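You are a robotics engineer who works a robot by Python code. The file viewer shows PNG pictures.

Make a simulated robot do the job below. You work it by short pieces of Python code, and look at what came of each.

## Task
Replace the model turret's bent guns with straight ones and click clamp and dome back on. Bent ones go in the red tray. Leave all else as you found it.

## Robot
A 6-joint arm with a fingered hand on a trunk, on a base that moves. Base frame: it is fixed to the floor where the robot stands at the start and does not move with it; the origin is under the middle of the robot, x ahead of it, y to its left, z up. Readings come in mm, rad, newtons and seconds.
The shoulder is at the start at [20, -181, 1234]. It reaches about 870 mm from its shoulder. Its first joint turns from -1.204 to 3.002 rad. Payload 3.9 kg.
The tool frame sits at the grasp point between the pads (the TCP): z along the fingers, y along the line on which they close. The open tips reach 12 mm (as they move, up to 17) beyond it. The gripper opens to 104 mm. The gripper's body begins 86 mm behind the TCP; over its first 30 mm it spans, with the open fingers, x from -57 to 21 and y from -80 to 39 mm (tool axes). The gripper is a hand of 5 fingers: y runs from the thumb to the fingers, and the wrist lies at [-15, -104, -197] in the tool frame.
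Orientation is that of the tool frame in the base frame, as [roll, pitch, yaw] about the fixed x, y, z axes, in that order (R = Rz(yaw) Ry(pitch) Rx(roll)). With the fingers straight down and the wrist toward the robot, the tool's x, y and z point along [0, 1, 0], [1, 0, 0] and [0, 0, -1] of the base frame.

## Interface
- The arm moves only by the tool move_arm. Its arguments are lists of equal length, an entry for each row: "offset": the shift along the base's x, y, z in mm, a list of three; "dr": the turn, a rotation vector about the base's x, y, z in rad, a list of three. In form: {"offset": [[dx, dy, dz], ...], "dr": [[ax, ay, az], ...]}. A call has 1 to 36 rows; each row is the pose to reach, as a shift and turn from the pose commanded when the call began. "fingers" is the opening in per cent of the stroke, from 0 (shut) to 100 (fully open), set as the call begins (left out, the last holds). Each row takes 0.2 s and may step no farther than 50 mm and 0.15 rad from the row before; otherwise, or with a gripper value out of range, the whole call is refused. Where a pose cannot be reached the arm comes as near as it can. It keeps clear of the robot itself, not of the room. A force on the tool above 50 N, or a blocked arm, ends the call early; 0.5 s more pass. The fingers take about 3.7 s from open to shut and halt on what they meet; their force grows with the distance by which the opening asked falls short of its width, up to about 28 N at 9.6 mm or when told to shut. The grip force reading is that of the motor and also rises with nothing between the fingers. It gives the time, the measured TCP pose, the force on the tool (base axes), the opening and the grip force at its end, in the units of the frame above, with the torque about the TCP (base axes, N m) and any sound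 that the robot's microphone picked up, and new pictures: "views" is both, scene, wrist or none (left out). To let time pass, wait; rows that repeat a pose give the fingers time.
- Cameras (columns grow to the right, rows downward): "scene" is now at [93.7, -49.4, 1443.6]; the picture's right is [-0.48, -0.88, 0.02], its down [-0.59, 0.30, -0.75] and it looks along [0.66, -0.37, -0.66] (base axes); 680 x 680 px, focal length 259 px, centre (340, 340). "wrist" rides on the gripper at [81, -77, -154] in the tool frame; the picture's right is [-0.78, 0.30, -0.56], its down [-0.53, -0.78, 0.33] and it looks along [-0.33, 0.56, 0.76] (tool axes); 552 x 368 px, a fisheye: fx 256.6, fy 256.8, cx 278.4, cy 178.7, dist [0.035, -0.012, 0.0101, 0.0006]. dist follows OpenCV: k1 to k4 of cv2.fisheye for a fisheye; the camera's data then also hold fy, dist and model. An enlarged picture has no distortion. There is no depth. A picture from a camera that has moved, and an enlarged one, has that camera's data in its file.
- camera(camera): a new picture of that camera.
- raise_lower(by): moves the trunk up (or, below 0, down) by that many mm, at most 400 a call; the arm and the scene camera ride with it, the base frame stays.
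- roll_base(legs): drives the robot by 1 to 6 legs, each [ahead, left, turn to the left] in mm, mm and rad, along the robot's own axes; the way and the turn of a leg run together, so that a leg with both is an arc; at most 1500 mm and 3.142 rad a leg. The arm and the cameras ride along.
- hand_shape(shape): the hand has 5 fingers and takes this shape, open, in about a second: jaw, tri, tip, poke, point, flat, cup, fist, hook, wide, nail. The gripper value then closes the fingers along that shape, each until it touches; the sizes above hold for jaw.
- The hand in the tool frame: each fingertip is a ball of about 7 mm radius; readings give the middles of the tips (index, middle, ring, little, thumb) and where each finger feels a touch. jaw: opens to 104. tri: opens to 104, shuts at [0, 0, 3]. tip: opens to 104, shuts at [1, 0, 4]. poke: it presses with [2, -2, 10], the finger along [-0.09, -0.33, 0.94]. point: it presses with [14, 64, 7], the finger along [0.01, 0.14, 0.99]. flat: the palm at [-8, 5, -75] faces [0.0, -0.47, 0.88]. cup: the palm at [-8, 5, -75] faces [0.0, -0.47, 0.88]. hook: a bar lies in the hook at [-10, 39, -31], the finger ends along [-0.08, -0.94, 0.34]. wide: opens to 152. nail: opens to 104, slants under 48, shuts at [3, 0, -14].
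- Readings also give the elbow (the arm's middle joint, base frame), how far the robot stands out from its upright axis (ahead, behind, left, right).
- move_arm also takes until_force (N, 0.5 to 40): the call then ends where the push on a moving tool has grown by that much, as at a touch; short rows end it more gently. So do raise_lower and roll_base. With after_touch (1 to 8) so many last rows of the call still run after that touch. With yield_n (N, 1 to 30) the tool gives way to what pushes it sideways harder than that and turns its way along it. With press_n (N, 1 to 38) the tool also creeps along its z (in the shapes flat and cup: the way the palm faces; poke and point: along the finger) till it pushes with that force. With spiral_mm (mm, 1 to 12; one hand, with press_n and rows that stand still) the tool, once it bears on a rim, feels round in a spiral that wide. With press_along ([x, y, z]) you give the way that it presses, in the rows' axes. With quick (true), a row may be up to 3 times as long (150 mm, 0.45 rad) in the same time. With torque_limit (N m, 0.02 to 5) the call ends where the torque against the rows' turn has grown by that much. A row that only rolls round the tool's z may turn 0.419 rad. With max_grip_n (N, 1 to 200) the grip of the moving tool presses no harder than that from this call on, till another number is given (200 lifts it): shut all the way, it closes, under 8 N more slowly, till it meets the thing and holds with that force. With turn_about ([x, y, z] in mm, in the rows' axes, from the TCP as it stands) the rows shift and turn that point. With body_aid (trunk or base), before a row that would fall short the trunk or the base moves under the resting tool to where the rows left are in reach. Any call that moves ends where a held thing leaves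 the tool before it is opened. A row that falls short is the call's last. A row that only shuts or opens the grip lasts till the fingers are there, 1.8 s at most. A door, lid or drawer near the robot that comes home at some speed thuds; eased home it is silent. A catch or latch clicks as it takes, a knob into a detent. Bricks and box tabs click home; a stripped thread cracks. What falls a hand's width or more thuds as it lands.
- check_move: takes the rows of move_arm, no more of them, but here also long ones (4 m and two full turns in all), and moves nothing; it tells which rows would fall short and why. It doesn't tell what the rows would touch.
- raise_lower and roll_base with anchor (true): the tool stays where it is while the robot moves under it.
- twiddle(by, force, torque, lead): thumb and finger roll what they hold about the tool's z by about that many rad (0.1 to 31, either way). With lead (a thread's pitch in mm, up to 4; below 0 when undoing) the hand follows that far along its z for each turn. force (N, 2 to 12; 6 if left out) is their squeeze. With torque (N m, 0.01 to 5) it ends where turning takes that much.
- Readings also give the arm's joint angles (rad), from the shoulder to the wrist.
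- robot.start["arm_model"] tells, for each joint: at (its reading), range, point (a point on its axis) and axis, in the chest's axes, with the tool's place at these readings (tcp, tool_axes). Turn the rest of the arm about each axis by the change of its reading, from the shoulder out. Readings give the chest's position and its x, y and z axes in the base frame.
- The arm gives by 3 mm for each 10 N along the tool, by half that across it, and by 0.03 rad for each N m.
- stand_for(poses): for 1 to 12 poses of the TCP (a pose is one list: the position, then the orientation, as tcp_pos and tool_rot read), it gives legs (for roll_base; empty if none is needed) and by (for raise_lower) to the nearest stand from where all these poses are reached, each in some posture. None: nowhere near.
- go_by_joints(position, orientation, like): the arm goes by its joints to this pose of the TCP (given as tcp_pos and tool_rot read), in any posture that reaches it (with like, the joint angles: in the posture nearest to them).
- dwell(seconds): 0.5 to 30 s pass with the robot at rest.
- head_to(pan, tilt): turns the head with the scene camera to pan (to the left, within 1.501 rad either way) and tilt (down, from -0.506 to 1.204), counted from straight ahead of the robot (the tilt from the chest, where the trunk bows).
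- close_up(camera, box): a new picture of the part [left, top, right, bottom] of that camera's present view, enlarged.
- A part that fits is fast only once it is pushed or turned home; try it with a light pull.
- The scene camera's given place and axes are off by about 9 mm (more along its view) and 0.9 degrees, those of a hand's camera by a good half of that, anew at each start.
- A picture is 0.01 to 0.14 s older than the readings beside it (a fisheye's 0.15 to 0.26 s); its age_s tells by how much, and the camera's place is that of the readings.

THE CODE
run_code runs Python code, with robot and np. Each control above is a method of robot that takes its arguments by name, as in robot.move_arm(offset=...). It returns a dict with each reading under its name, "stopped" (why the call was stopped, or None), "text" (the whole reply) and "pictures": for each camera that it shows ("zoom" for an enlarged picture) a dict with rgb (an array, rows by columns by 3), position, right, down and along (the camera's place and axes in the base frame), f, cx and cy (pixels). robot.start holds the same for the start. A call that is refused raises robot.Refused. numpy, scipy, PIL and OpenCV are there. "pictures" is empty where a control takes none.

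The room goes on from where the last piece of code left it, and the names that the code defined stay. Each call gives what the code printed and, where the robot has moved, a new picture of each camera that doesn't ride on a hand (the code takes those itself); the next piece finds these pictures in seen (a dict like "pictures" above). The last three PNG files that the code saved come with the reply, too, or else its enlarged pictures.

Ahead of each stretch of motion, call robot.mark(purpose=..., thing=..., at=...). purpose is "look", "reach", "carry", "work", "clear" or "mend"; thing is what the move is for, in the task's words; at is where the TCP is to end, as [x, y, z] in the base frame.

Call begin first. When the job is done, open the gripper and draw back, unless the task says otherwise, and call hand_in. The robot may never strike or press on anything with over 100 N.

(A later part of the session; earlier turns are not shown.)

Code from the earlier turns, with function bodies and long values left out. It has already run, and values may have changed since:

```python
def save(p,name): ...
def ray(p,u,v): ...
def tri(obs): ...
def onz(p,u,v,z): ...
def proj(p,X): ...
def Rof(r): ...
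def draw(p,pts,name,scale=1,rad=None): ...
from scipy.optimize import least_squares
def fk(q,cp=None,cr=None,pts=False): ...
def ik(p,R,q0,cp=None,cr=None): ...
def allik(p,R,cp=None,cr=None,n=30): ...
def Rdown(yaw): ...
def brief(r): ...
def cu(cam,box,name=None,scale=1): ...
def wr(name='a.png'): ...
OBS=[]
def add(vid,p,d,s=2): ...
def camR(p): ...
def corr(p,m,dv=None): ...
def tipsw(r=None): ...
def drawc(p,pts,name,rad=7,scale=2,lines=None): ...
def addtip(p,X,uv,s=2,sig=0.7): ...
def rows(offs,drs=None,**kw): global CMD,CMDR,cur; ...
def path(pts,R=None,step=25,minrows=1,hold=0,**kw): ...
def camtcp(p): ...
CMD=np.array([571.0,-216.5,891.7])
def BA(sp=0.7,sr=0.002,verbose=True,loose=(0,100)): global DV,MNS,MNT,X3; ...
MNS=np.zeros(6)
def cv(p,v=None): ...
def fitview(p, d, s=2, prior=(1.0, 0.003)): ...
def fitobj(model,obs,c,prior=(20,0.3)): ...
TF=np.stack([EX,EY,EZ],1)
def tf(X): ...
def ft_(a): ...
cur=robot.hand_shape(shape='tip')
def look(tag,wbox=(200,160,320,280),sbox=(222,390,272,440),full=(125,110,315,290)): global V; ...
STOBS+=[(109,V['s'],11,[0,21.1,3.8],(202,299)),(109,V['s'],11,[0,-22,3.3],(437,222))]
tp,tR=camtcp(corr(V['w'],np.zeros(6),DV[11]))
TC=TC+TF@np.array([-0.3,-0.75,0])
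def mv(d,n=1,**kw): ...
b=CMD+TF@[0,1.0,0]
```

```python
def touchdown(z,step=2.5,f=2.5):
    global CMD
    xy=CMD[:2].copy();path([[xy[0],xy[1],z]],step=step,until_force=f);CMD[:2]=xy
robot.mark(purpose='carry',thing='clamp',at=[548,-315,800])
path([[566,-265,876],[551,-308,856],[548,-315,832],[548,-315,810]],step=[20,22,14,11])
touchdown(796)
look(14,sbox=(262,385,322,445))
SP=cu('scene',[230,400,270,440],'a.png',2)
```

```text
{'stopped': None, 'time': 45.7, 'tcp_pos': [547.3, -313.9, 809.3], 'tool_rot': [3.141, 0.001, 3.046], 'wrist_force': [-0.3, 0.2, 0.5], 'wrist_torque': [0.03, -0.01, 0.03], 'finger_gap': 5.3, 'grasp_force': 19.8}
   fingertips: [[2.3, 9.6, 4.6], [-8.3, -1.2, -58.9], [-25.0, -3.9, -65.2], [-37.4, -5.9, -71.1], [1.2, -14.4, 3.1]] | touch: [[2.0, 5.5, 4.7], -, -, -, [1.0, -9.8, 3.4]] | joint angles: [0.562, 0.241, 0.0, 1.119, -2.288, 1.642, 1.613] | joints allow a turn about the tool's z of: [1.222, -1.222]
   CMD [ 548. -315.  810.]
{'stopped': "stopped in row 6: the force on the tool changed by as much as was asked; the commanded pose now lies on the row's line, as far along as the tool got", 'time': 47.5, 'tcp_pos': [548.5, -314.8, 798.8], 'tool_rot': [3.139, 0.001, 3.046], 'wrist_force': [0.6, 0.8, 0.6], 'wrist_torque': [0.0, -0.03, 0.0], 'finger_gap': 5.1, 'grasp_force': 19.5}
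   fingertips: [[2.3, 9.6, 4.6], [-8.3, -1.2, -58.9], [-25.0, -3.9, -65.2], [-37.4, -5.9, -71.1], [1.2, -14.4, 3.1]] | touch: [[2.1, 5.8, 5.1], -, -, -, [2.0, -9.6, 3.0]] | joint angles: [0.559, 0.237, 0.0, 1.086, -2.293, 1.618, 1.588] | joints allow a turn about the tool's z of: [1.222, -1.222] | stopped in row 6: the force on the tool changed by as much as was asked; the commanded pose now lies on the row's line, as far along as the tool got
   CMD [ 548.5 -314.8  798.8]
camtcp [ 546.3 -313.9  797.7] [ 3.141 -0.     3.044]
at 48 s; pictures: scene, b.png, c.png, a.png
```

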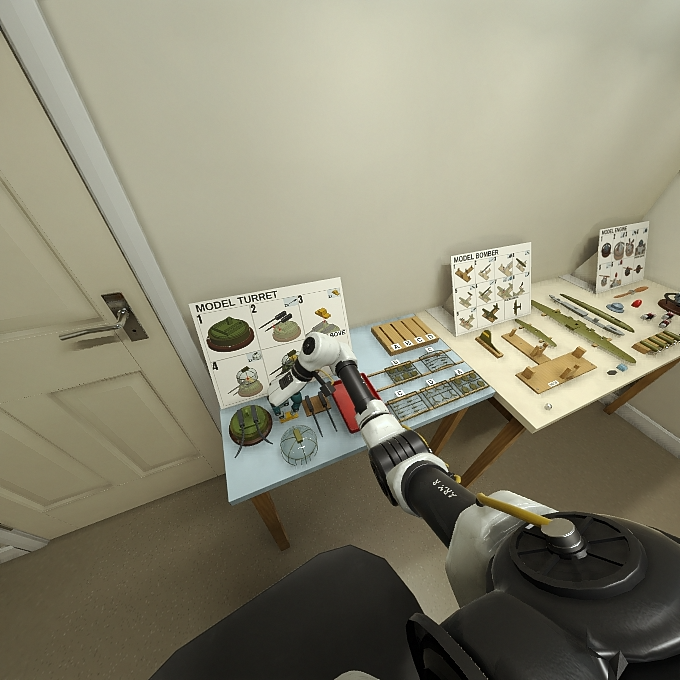

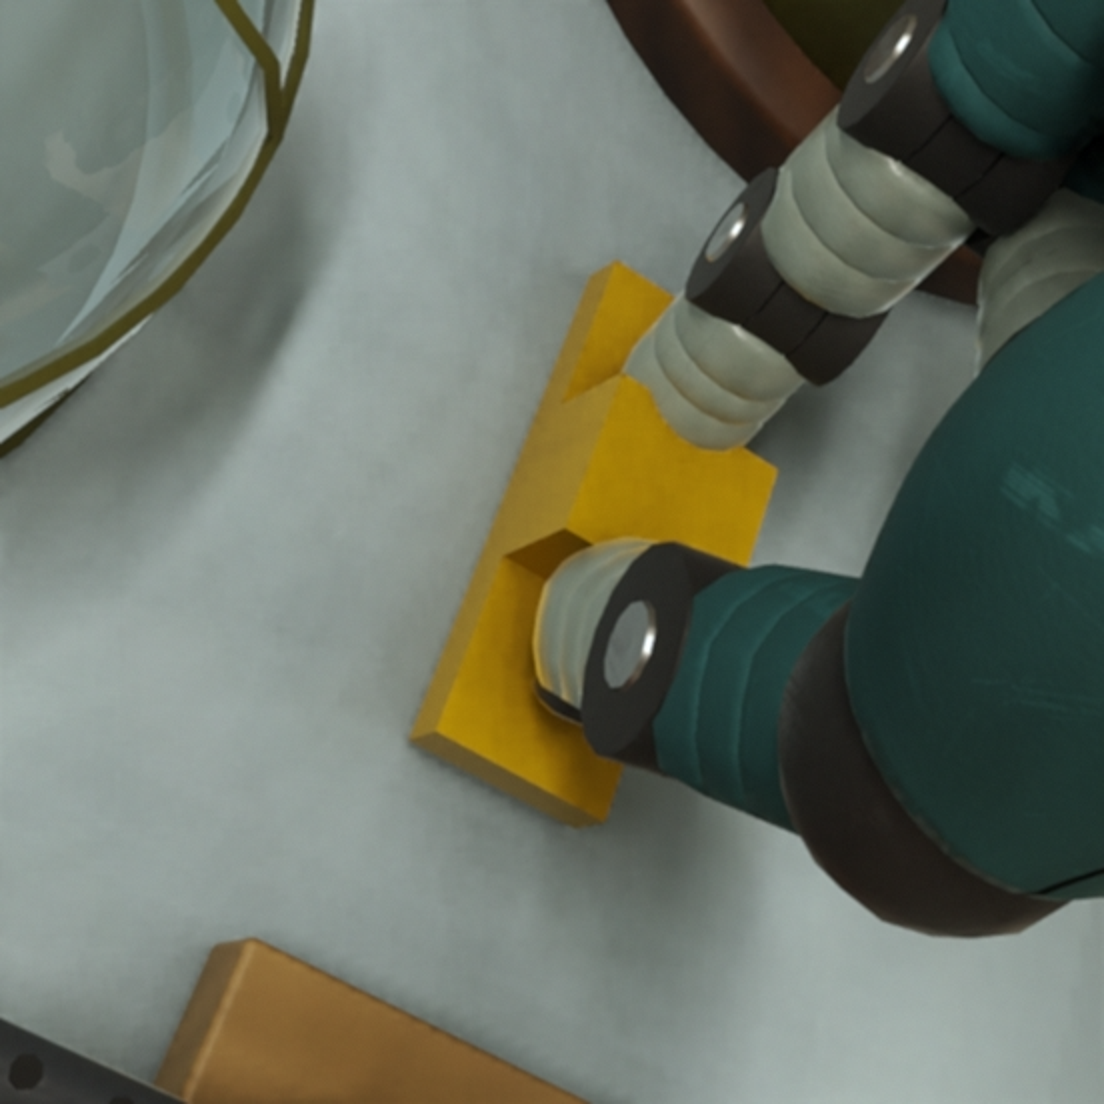

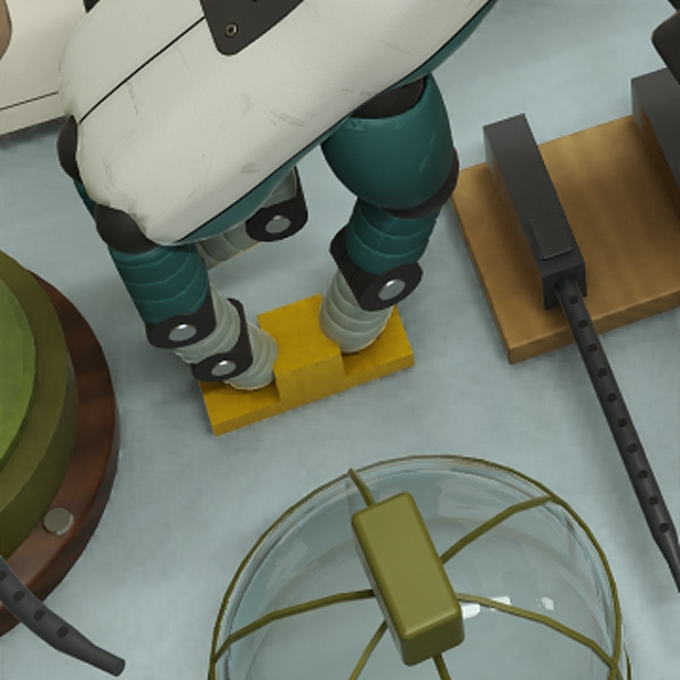

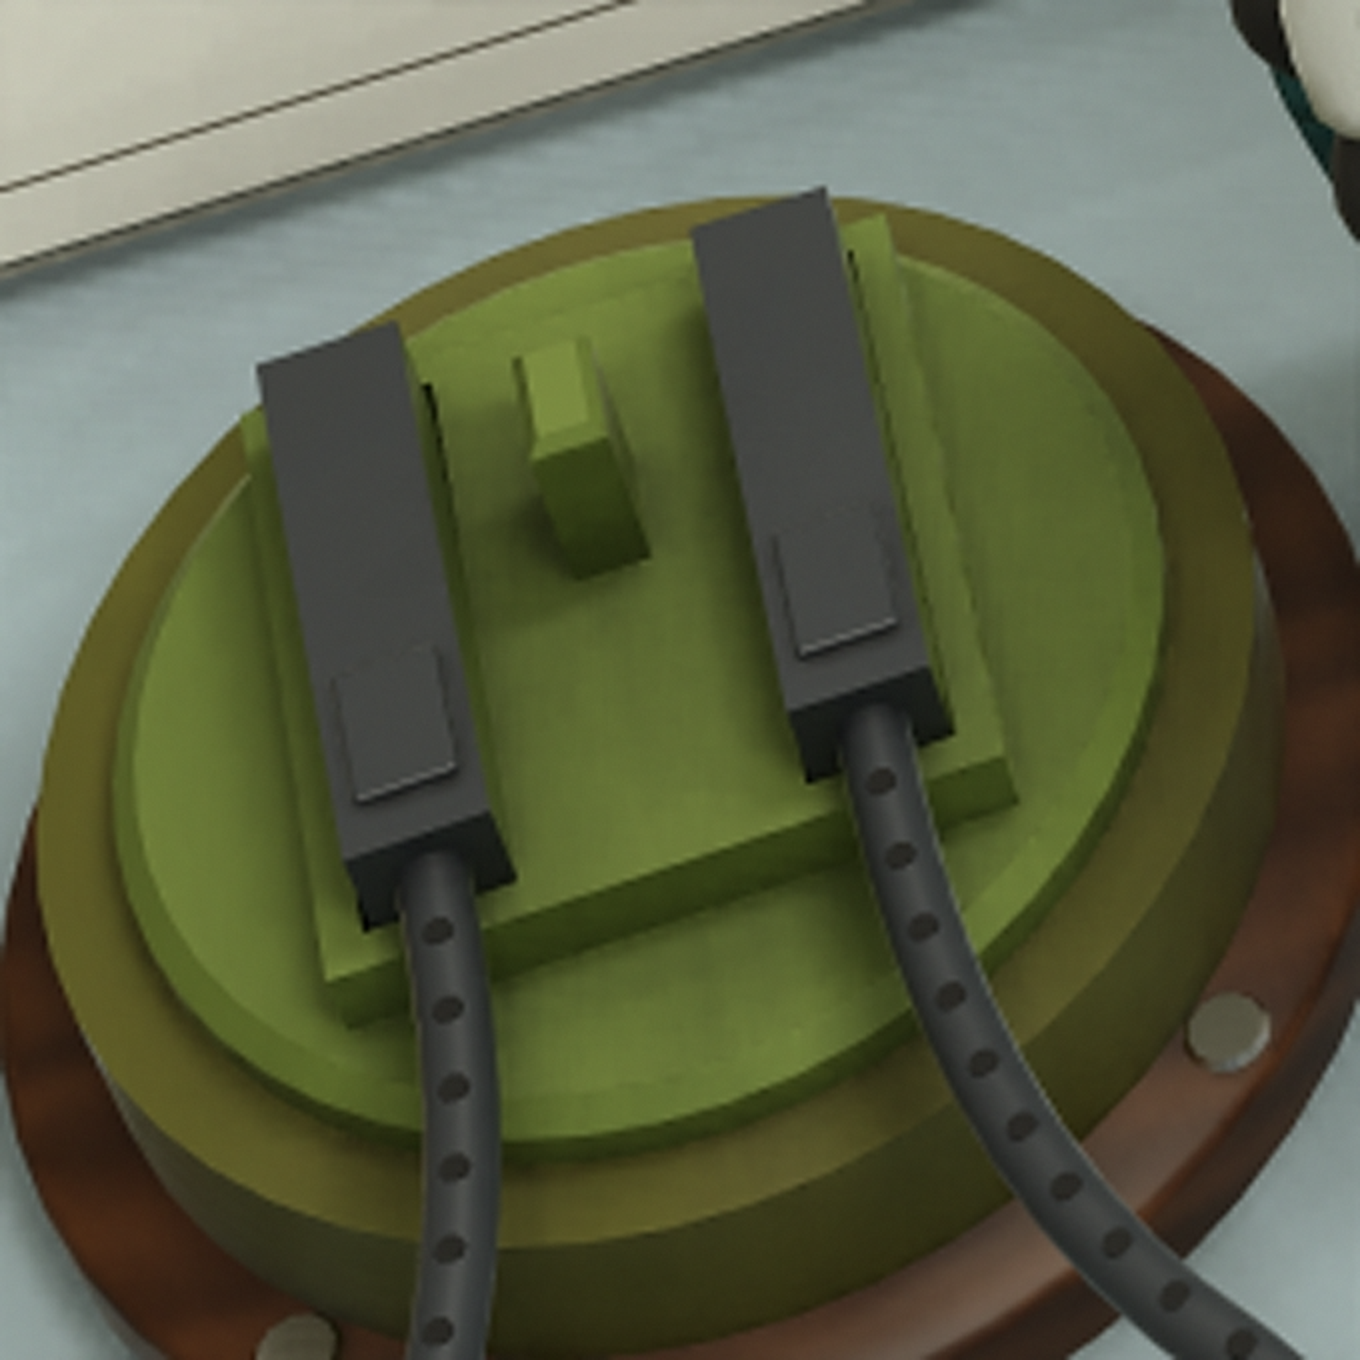

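```python
CLAMP_PARK=CMD.copy();print(CLAMP_PARK)
robot.mark(purpose='clear',thing='clamp',at=[548,-315,835])
rows([[0,0,0]],fingers=25)
GL=ft_([-11.5,17.4,0]);GR=ft_([-11.5,-16.6,0])
robot.mark(purpose='reach',thing='bent gun',at=list(GL+[0,0,837]))
path([[548,-315,818],[549,-305,846],[552,-268,864],GL+[0,-12,864],GL+[0,0,852]],step=[10,16,22,22,9])
path([GL+[0,0,847]],step=2,fingers=17)
look(15)
```

```text
[ 548.  -315.   798.8]
{'stopped': None, 'time': 48.9, 'tcp_pos': [548.4, -315.0, 798.8], 'tool_rot': [3.141, 0.003, 3.046], 'wrist_force': [-0.2, -0.2, -0.7], 'wrist_torque': [-0.03, -0.01, -0.02], 'finger_gap': 25.6, 'grasp_force': 0.0}
   mean force: [-0.01, -0.03, 0.09] | fingertips: [[-0.5, 19.6, 4.0], [-7.8, -4.6, -47.6], [-25.2, -7.6, -55.4], [-36.3, -7.7, -62.2], [0.2, -21.1, 3.1]] | joint angles: [0.559, 0.237, 0.0, 1.087, -2.293, 1.618, 1.588] | joints allow a turn about the tool's z of: [1.222, -1.222]
   CMD [ 548.  -315.   798.8]
{'stopped': None, 'time': 51.5, 'tcp_pos': [560.2, -199.5, 851.1], 'tool_rot': [3.141, 0.001, 3.046], 'wrist_force': [-0.3, 0.0, -0.3], 'wrist_torque': [-0.01, -0.01, 0.02], 'finger_gap': 25.4, 'grasp_force': 0.0}
   fingertips: [[-0.5, 19.6, 4.0], [-7.2, -3.7, -47.0], [-25.5, -6.4, -54.8], [-36.3, -7.7, -62.2], [0.2, -21.1, 3.1]] | joint angles: [0.623, 0.007, 0.0, 1.196, -2.492, 1.684, 1.772] | joints allow a turn about the tool's z of: [0.873, -1.222]
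   CMD [ 559.8 -199.8  852. ]
{'stopped': None, 'time': 52.5, 'tcp_pos': [560.2, -200.0, 845.4], 'tool_rot': [3.141, 0.001, 3.046], 'wrist_force': [0.4, 0.3, 0.7], 'wrist_torque': [-0.03, 0.01, 0.03], 'finger_gap': 15.4, 'grasp_force': 0.1}
   fingertips: [[0.5, 13.8, 5.0], [-8.5, -3.6, -46.8], [-25.1, -6.9, -56.1], [-36.3, -7.7, -62.2], [0.4, -14.6, 2.7]] | joint angles: [0.621, 0.007, 0.0, 1.182, -2.492, 1.67, 1.761] | joints allow a turn about the tool's z of: [0.873, -1.047]
   CMD [ 559.8 -199.8  847. ]
camtcp [ 561.  -201.1  846.5] [-3.14   0.001  3.046]
at 53 s; pictures: scene, a.png, b.png, c.png
```

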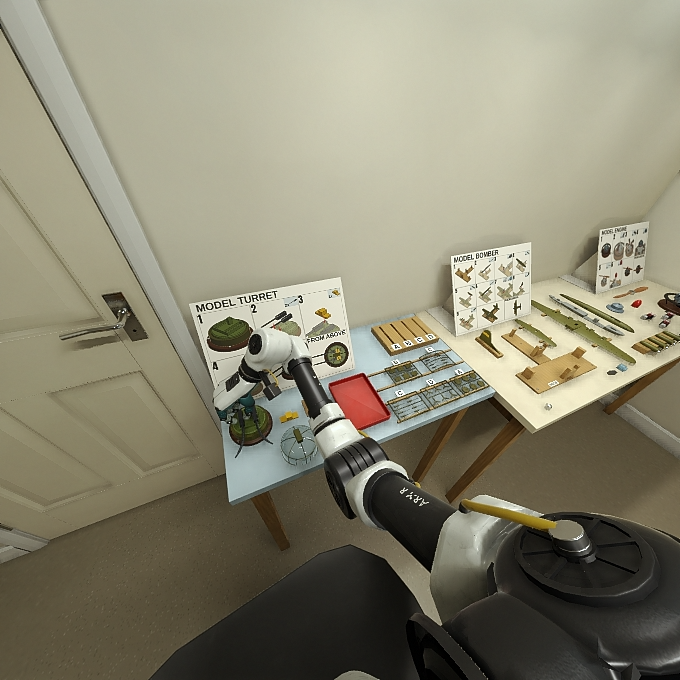

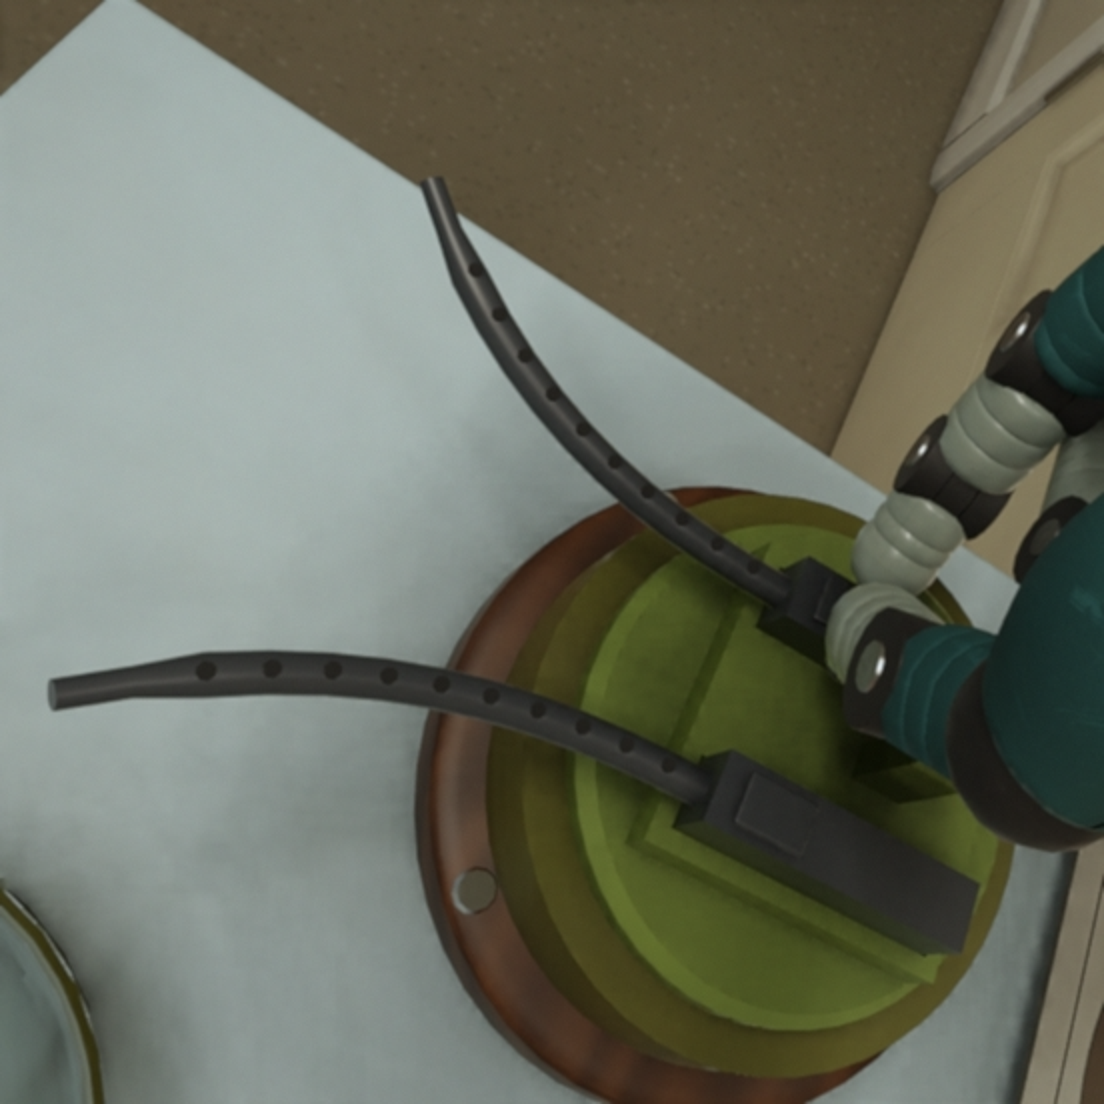

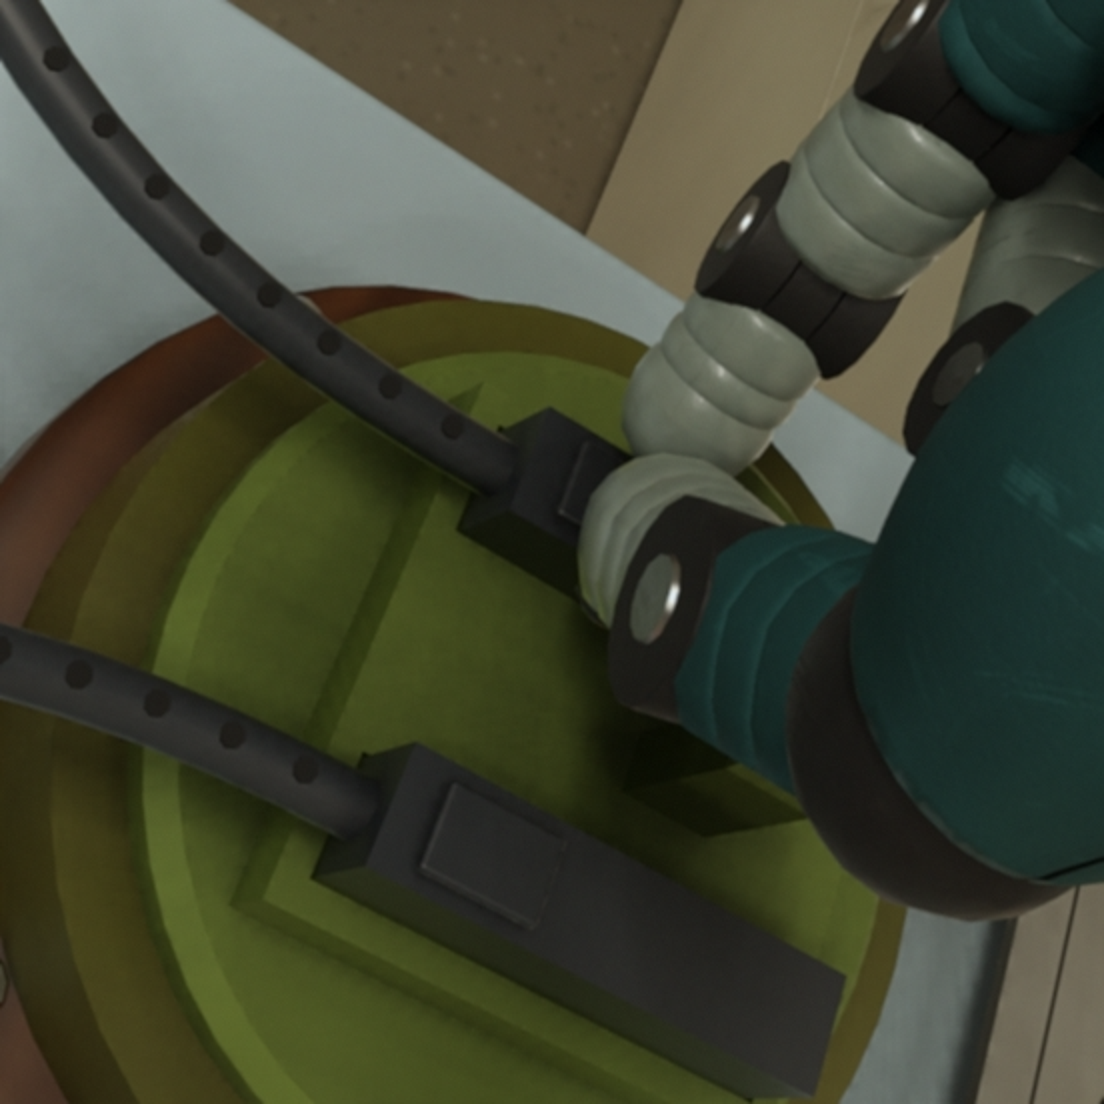

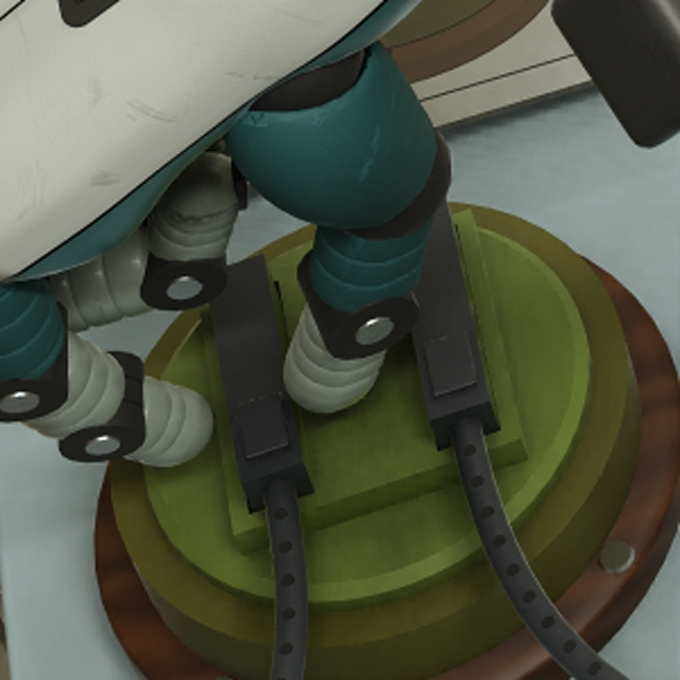

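```python
def fitviews(lst,prior=(1.0,0.0015)):
    def f(x):
        r=[]
        for p,d,s in lst:
            q=corr(p,MNS if p['cam']=='scene' else MNT,x)
            for n,(u,v) in d.items():
                o,dd=ray(q,u/s,v/s);e=X3[n]-o;r+=list((e/np.linalg.norm(e)-dd)/0.0007)
        return np.r_[r,x[:3]/prior[0],x[3:]/prior[1]]
    so=least_squares(f,np.zeros(6),x_scale=[1,1,1,.003,.003,.003],loss='soft_l1',f_scale=2);print('view corr',so.x[:3].round(1),(so.x[3:]*1000).round(1),np.linalg.norm(so.fun[:-6].reshape(-1,3),axis=1).round(1));return so.x
dw=fitviews([(V['z'],{'LFL':(550,407),'RFL':(416,742),'RFR':(367,865),'RBL':(846,977),'RBR':(813,1098),'qRFR':(311,877),'qLFR':(456,529),'hl10':(452,427),'hr10':(305,769)},2),(V['w'],{'s2':(475,890)},2)])
ds=fitviews([(V['s'],{'s2':(616,557),'hl10':(281,513),'hr10':(469,450)},1)])
tp,tR=camtcp(corr(V['w'],np.zeros(6),dw));print(tf(tp),tf(CMD),tf(np.array(cur['fingertips'])[[0,4]]@tR.T+tp))
for n,uw,us in [('index',(698,412),(175,426)),('thumb',(662,545),(323,373))]:
    X,e=tri([(corr(V['z'],MNT,dw),uw[0]/2,uw[1]/2),(corr(V['s'],MNS,ds),*us)]);print(n,tf(X),e)
print([tf(X3[k]) for k in ('LFL','LFR','RFL','RFR')])
```

```text
view corr [-1.2  0.9  0.1] [0.1 0.4 1.3] [0.3 0.1 0.7 0.9 2.2 0.8 0.6 0.4 0.  0.7]
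view corr [-0.  -0.1 -0. ] [-0.2  0.  -0. ] [0.5 0.3 0.2]
[-11.6  17.1 846.6] [-11.5  17.4 847. ] [[-12.1  30.9 841.6]
 [-12.1   2.5 843.9]]
index [ -6.1  31.3 832.5] [1.0, 1.0]
thumb [-19.5   3.4 856.8] [1.5, 1.5]
[array([-21.9,  22.2, 833.1]), array([-21.7,  11.4, 832.5]), array([-22.1, -11.4, 833.1]), array([-21.8, -22.3, 832.6])]
at 53 s; pictures: none, as the robot has not moved
```

```python
look(16)
```

```text
camtcp [ 561.  -201.1  846.5] [-3.14   0.001  3.046]
at 53 s; pictures: a.png, b.png, c.png
```

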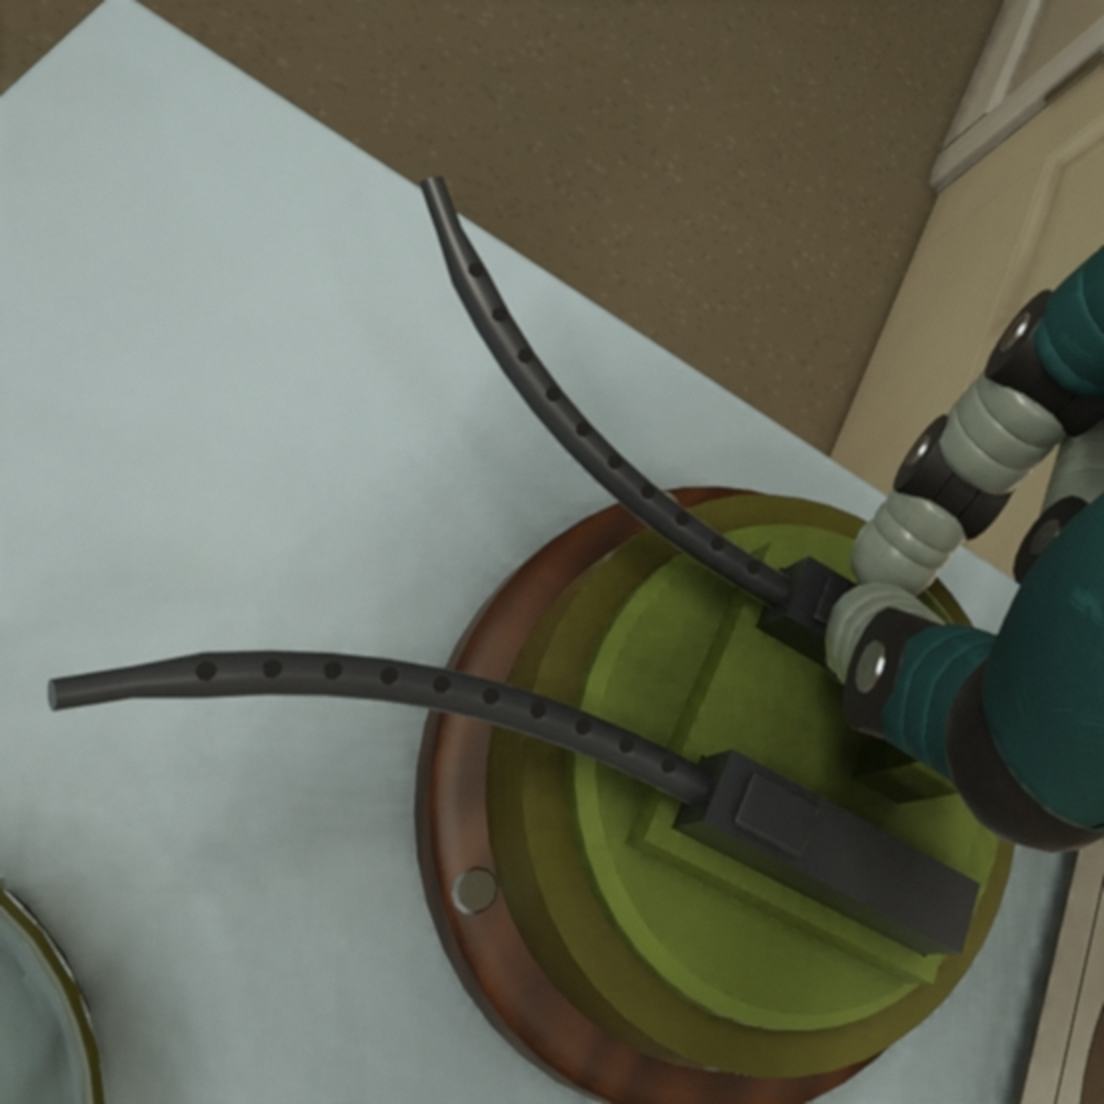

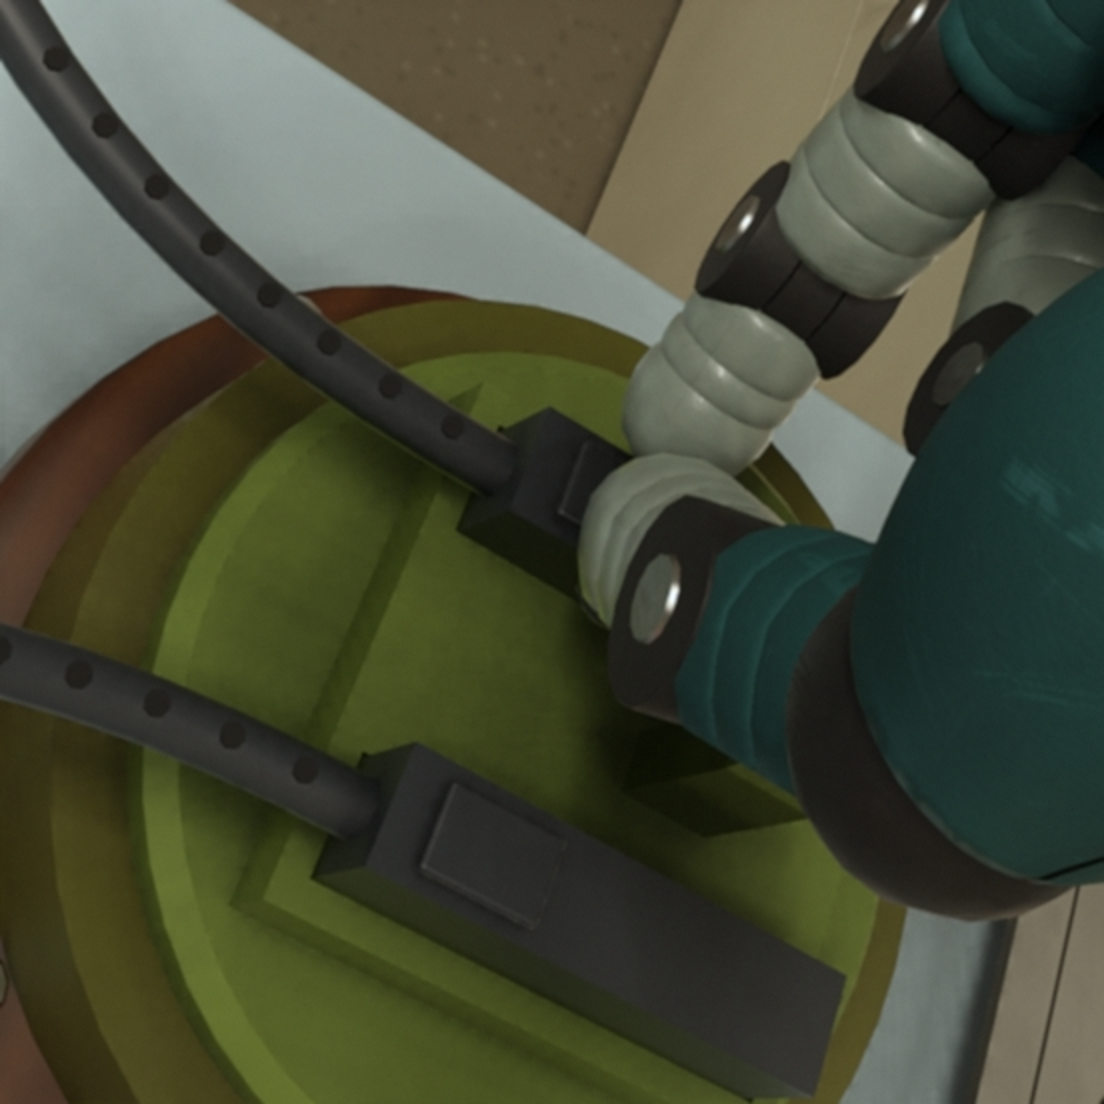

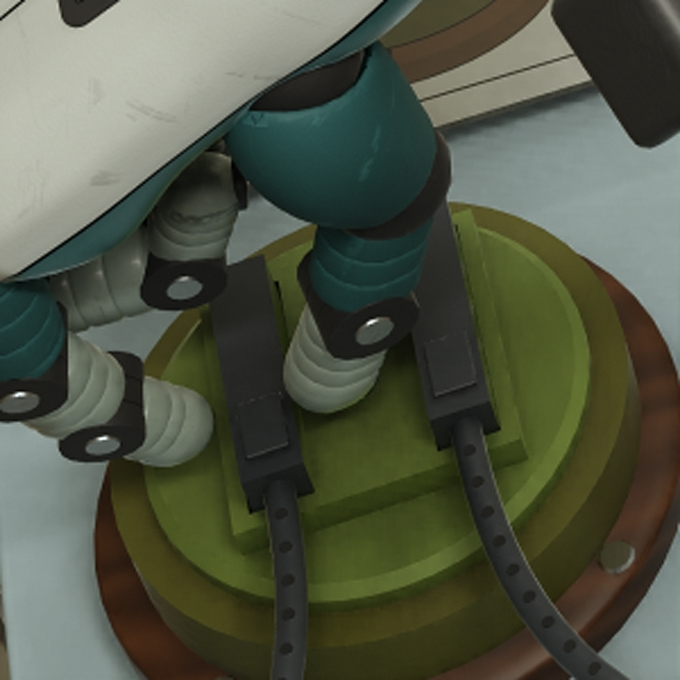

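```python
touchdown(837.2,step=3.3,f=3)
print('---')
if CMD[2]<839: rows([[0,0,0]],fingers=0,max_grip_n=10)
look(17)
```

```text
{'stopped': None, 'time': 53.5, 'tcp_pos': [560.4, -199.2, 835.9], 'tool_rot': [3.139, 0.001, 3.047], 'wrist_force': [-0.1, -0.4, 1.0], 'wrist_torque': [0.0, 0.03, 0.01], 'finger_gap': 16.6, 'grasp_force': 0.0}
   fingertips: [[-0.3, 14.3, 4.0], [-8.5, -3.6, -46.8], [-25.1, -6.9, -56.1], [-37.0, -9.4, -62.0], [-0.3, -17.0, 3.0]] | joint angles: [0.614, 0.005, 0.0, 1.159, -2.494, 1.648, 1.744] | joints allow a turn about the tool's z of: [0.873, -1.047]
   CMD [ 559.8 -199.8  837.2]
---
{'stopped': None, 'time': 54.9, 'tcp_pos': [560.5, -199.6, 835.9], 'tool_rot': [3.141, 0.003, 3.046], 'wrist_force': [-0.9, -0.6, -1.4], 'wrist_torque': [0.03, 0.03, -0.03], 'finger_gap': 7.7, 'grasp_force': 9.7}
   mean force: [0.02, -0.06, -0.01] | fingertips: [[1.3, 10.0, 4.3], [-9.0, -3.9, -53.0], [-24.3, -6.8, -60.8], [-34.7, -7.8, -67.0], [-0.3, -11.9, 3.1]] | touch: [[0.8, 5.7, 3.1], -, -, -, [0.2, -4.9, 2.8]] | joint angles: [0.614, 0.007, 0.0, 1.161, -2.494, 1.648, 1.745] | joints allow a turn about the tool's z of: [0.873, -1.047]
   CMD [ 559.8 -199.8  837.2]
camtcp [ 559.9 -200.4  836.6] [-3.139  0.     3.045]
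at 55 s; pictures: scene, a.png, b.png, c.png
```

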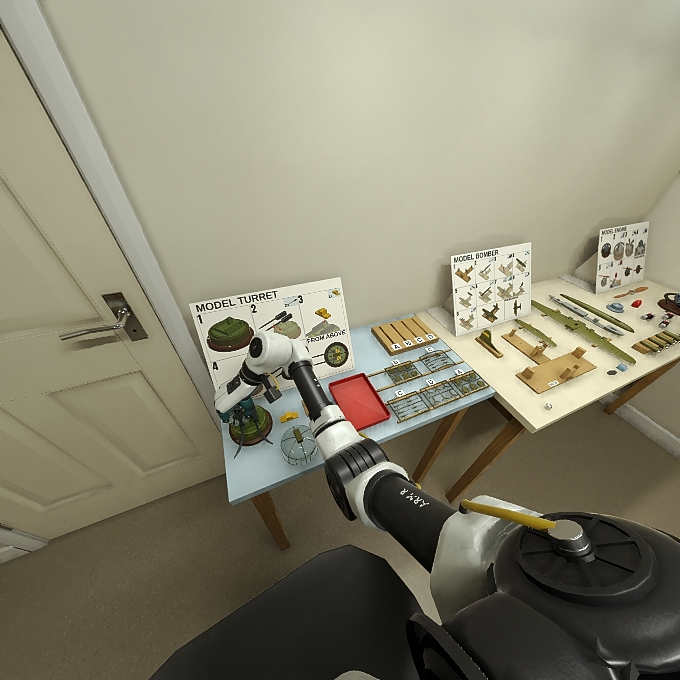

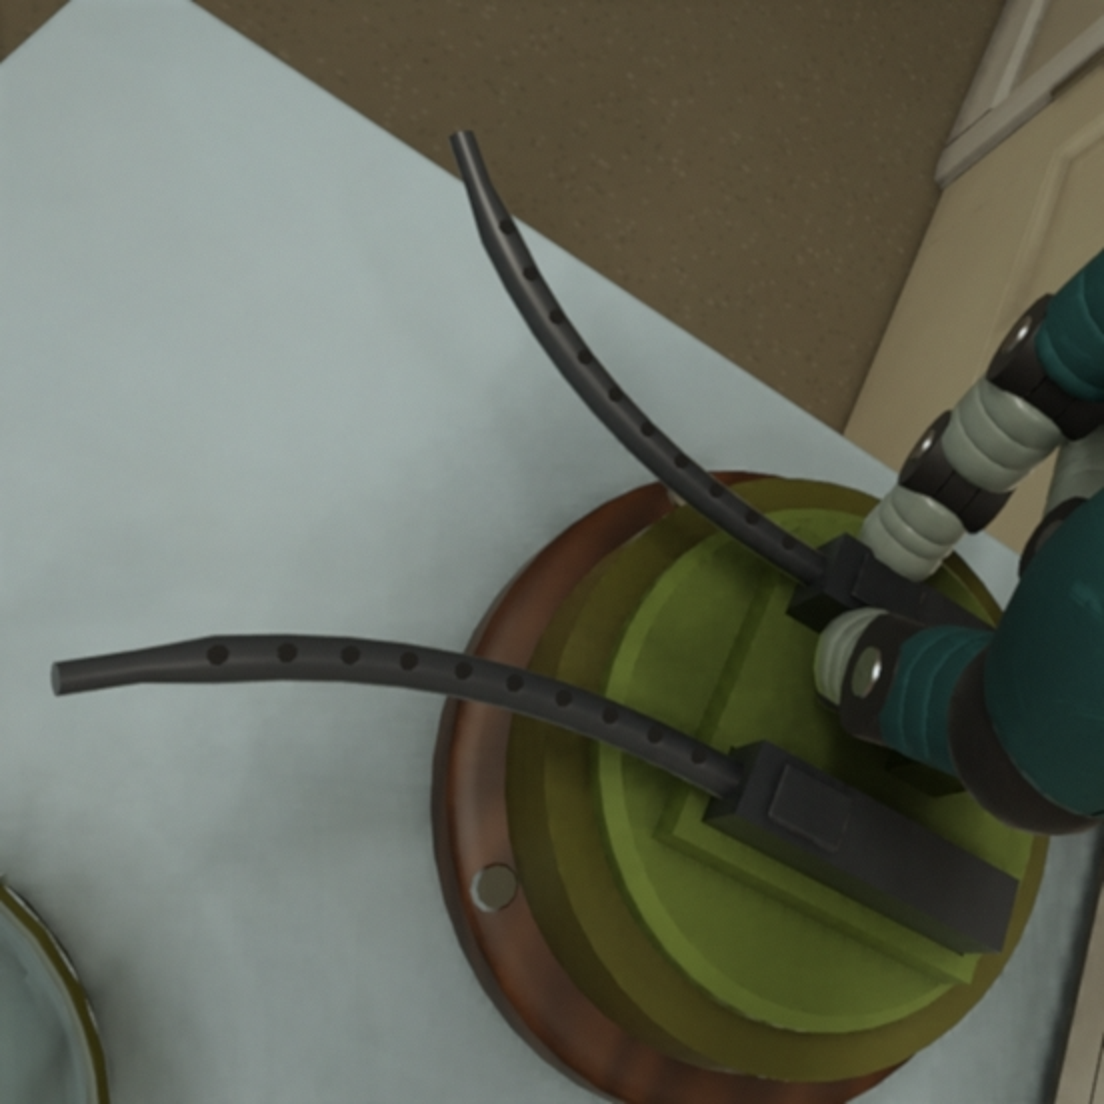

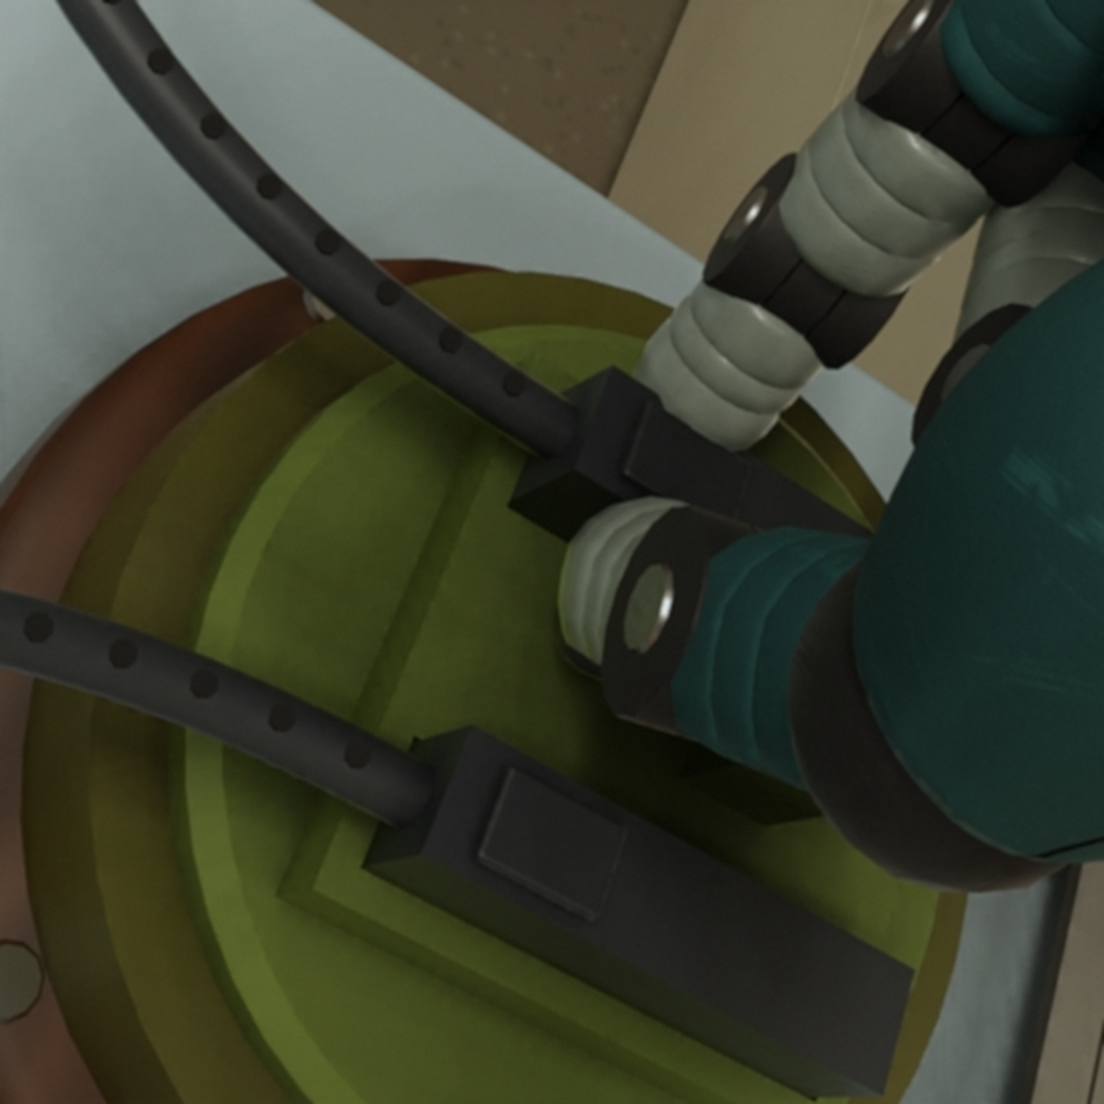

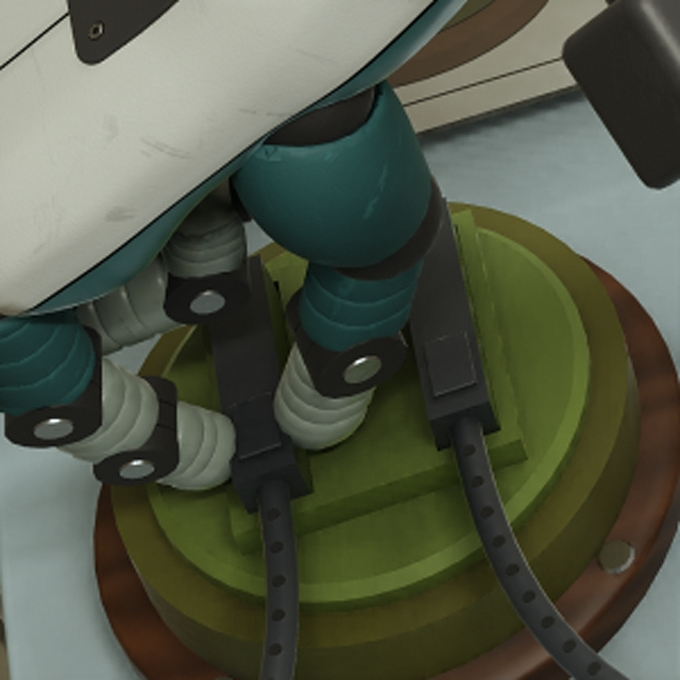

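```python
robot.mark(purpose='carry',thing='bent gun',at=[545,-520,803])
b=CMD.copy()
path([b+[0,0,10],b+[0,0,36]],step=[2.5,5],until_force=8)
look(18)
```

```text
{'stopped': None, 'time': 57.2, 'tcp_pos': [560.2, -200.5, 872.1], 'tool_rot': [3.141, 0.003, 3.046], 'wrist_force': [0.2, 1.0, 0.5], 'wrist_torque': [0.02, -0.02, 0.0], 'finger_gap': 8.6, 'grasp_force': 10.2}
   fingertips: [[1.3, 10.0, 4.3], [-9.1, -2.8, -58.9], [-25.5, -3.6, -66.5], [-37.2, -6.3, -70.8], [0.7, -11.4, 1.8]] | touch: [[0.4, 6.5, 3.1], -, -, -, [0.4, -4.9, 3.2]] | joint angles: [0.642, 0.007, 0.0, 1.234, -2.487, 1.728, 1.805] | joints allow a turn about the tool's z of: [0.873, -1.222]
   CMD [ 559.8 -199.8  873.2]
camtcp [ 561.  -200.8  872.1] [-3.141  0.002  3.044]
at 57 s; pictures: scene, a.png, b.png, c.png
```

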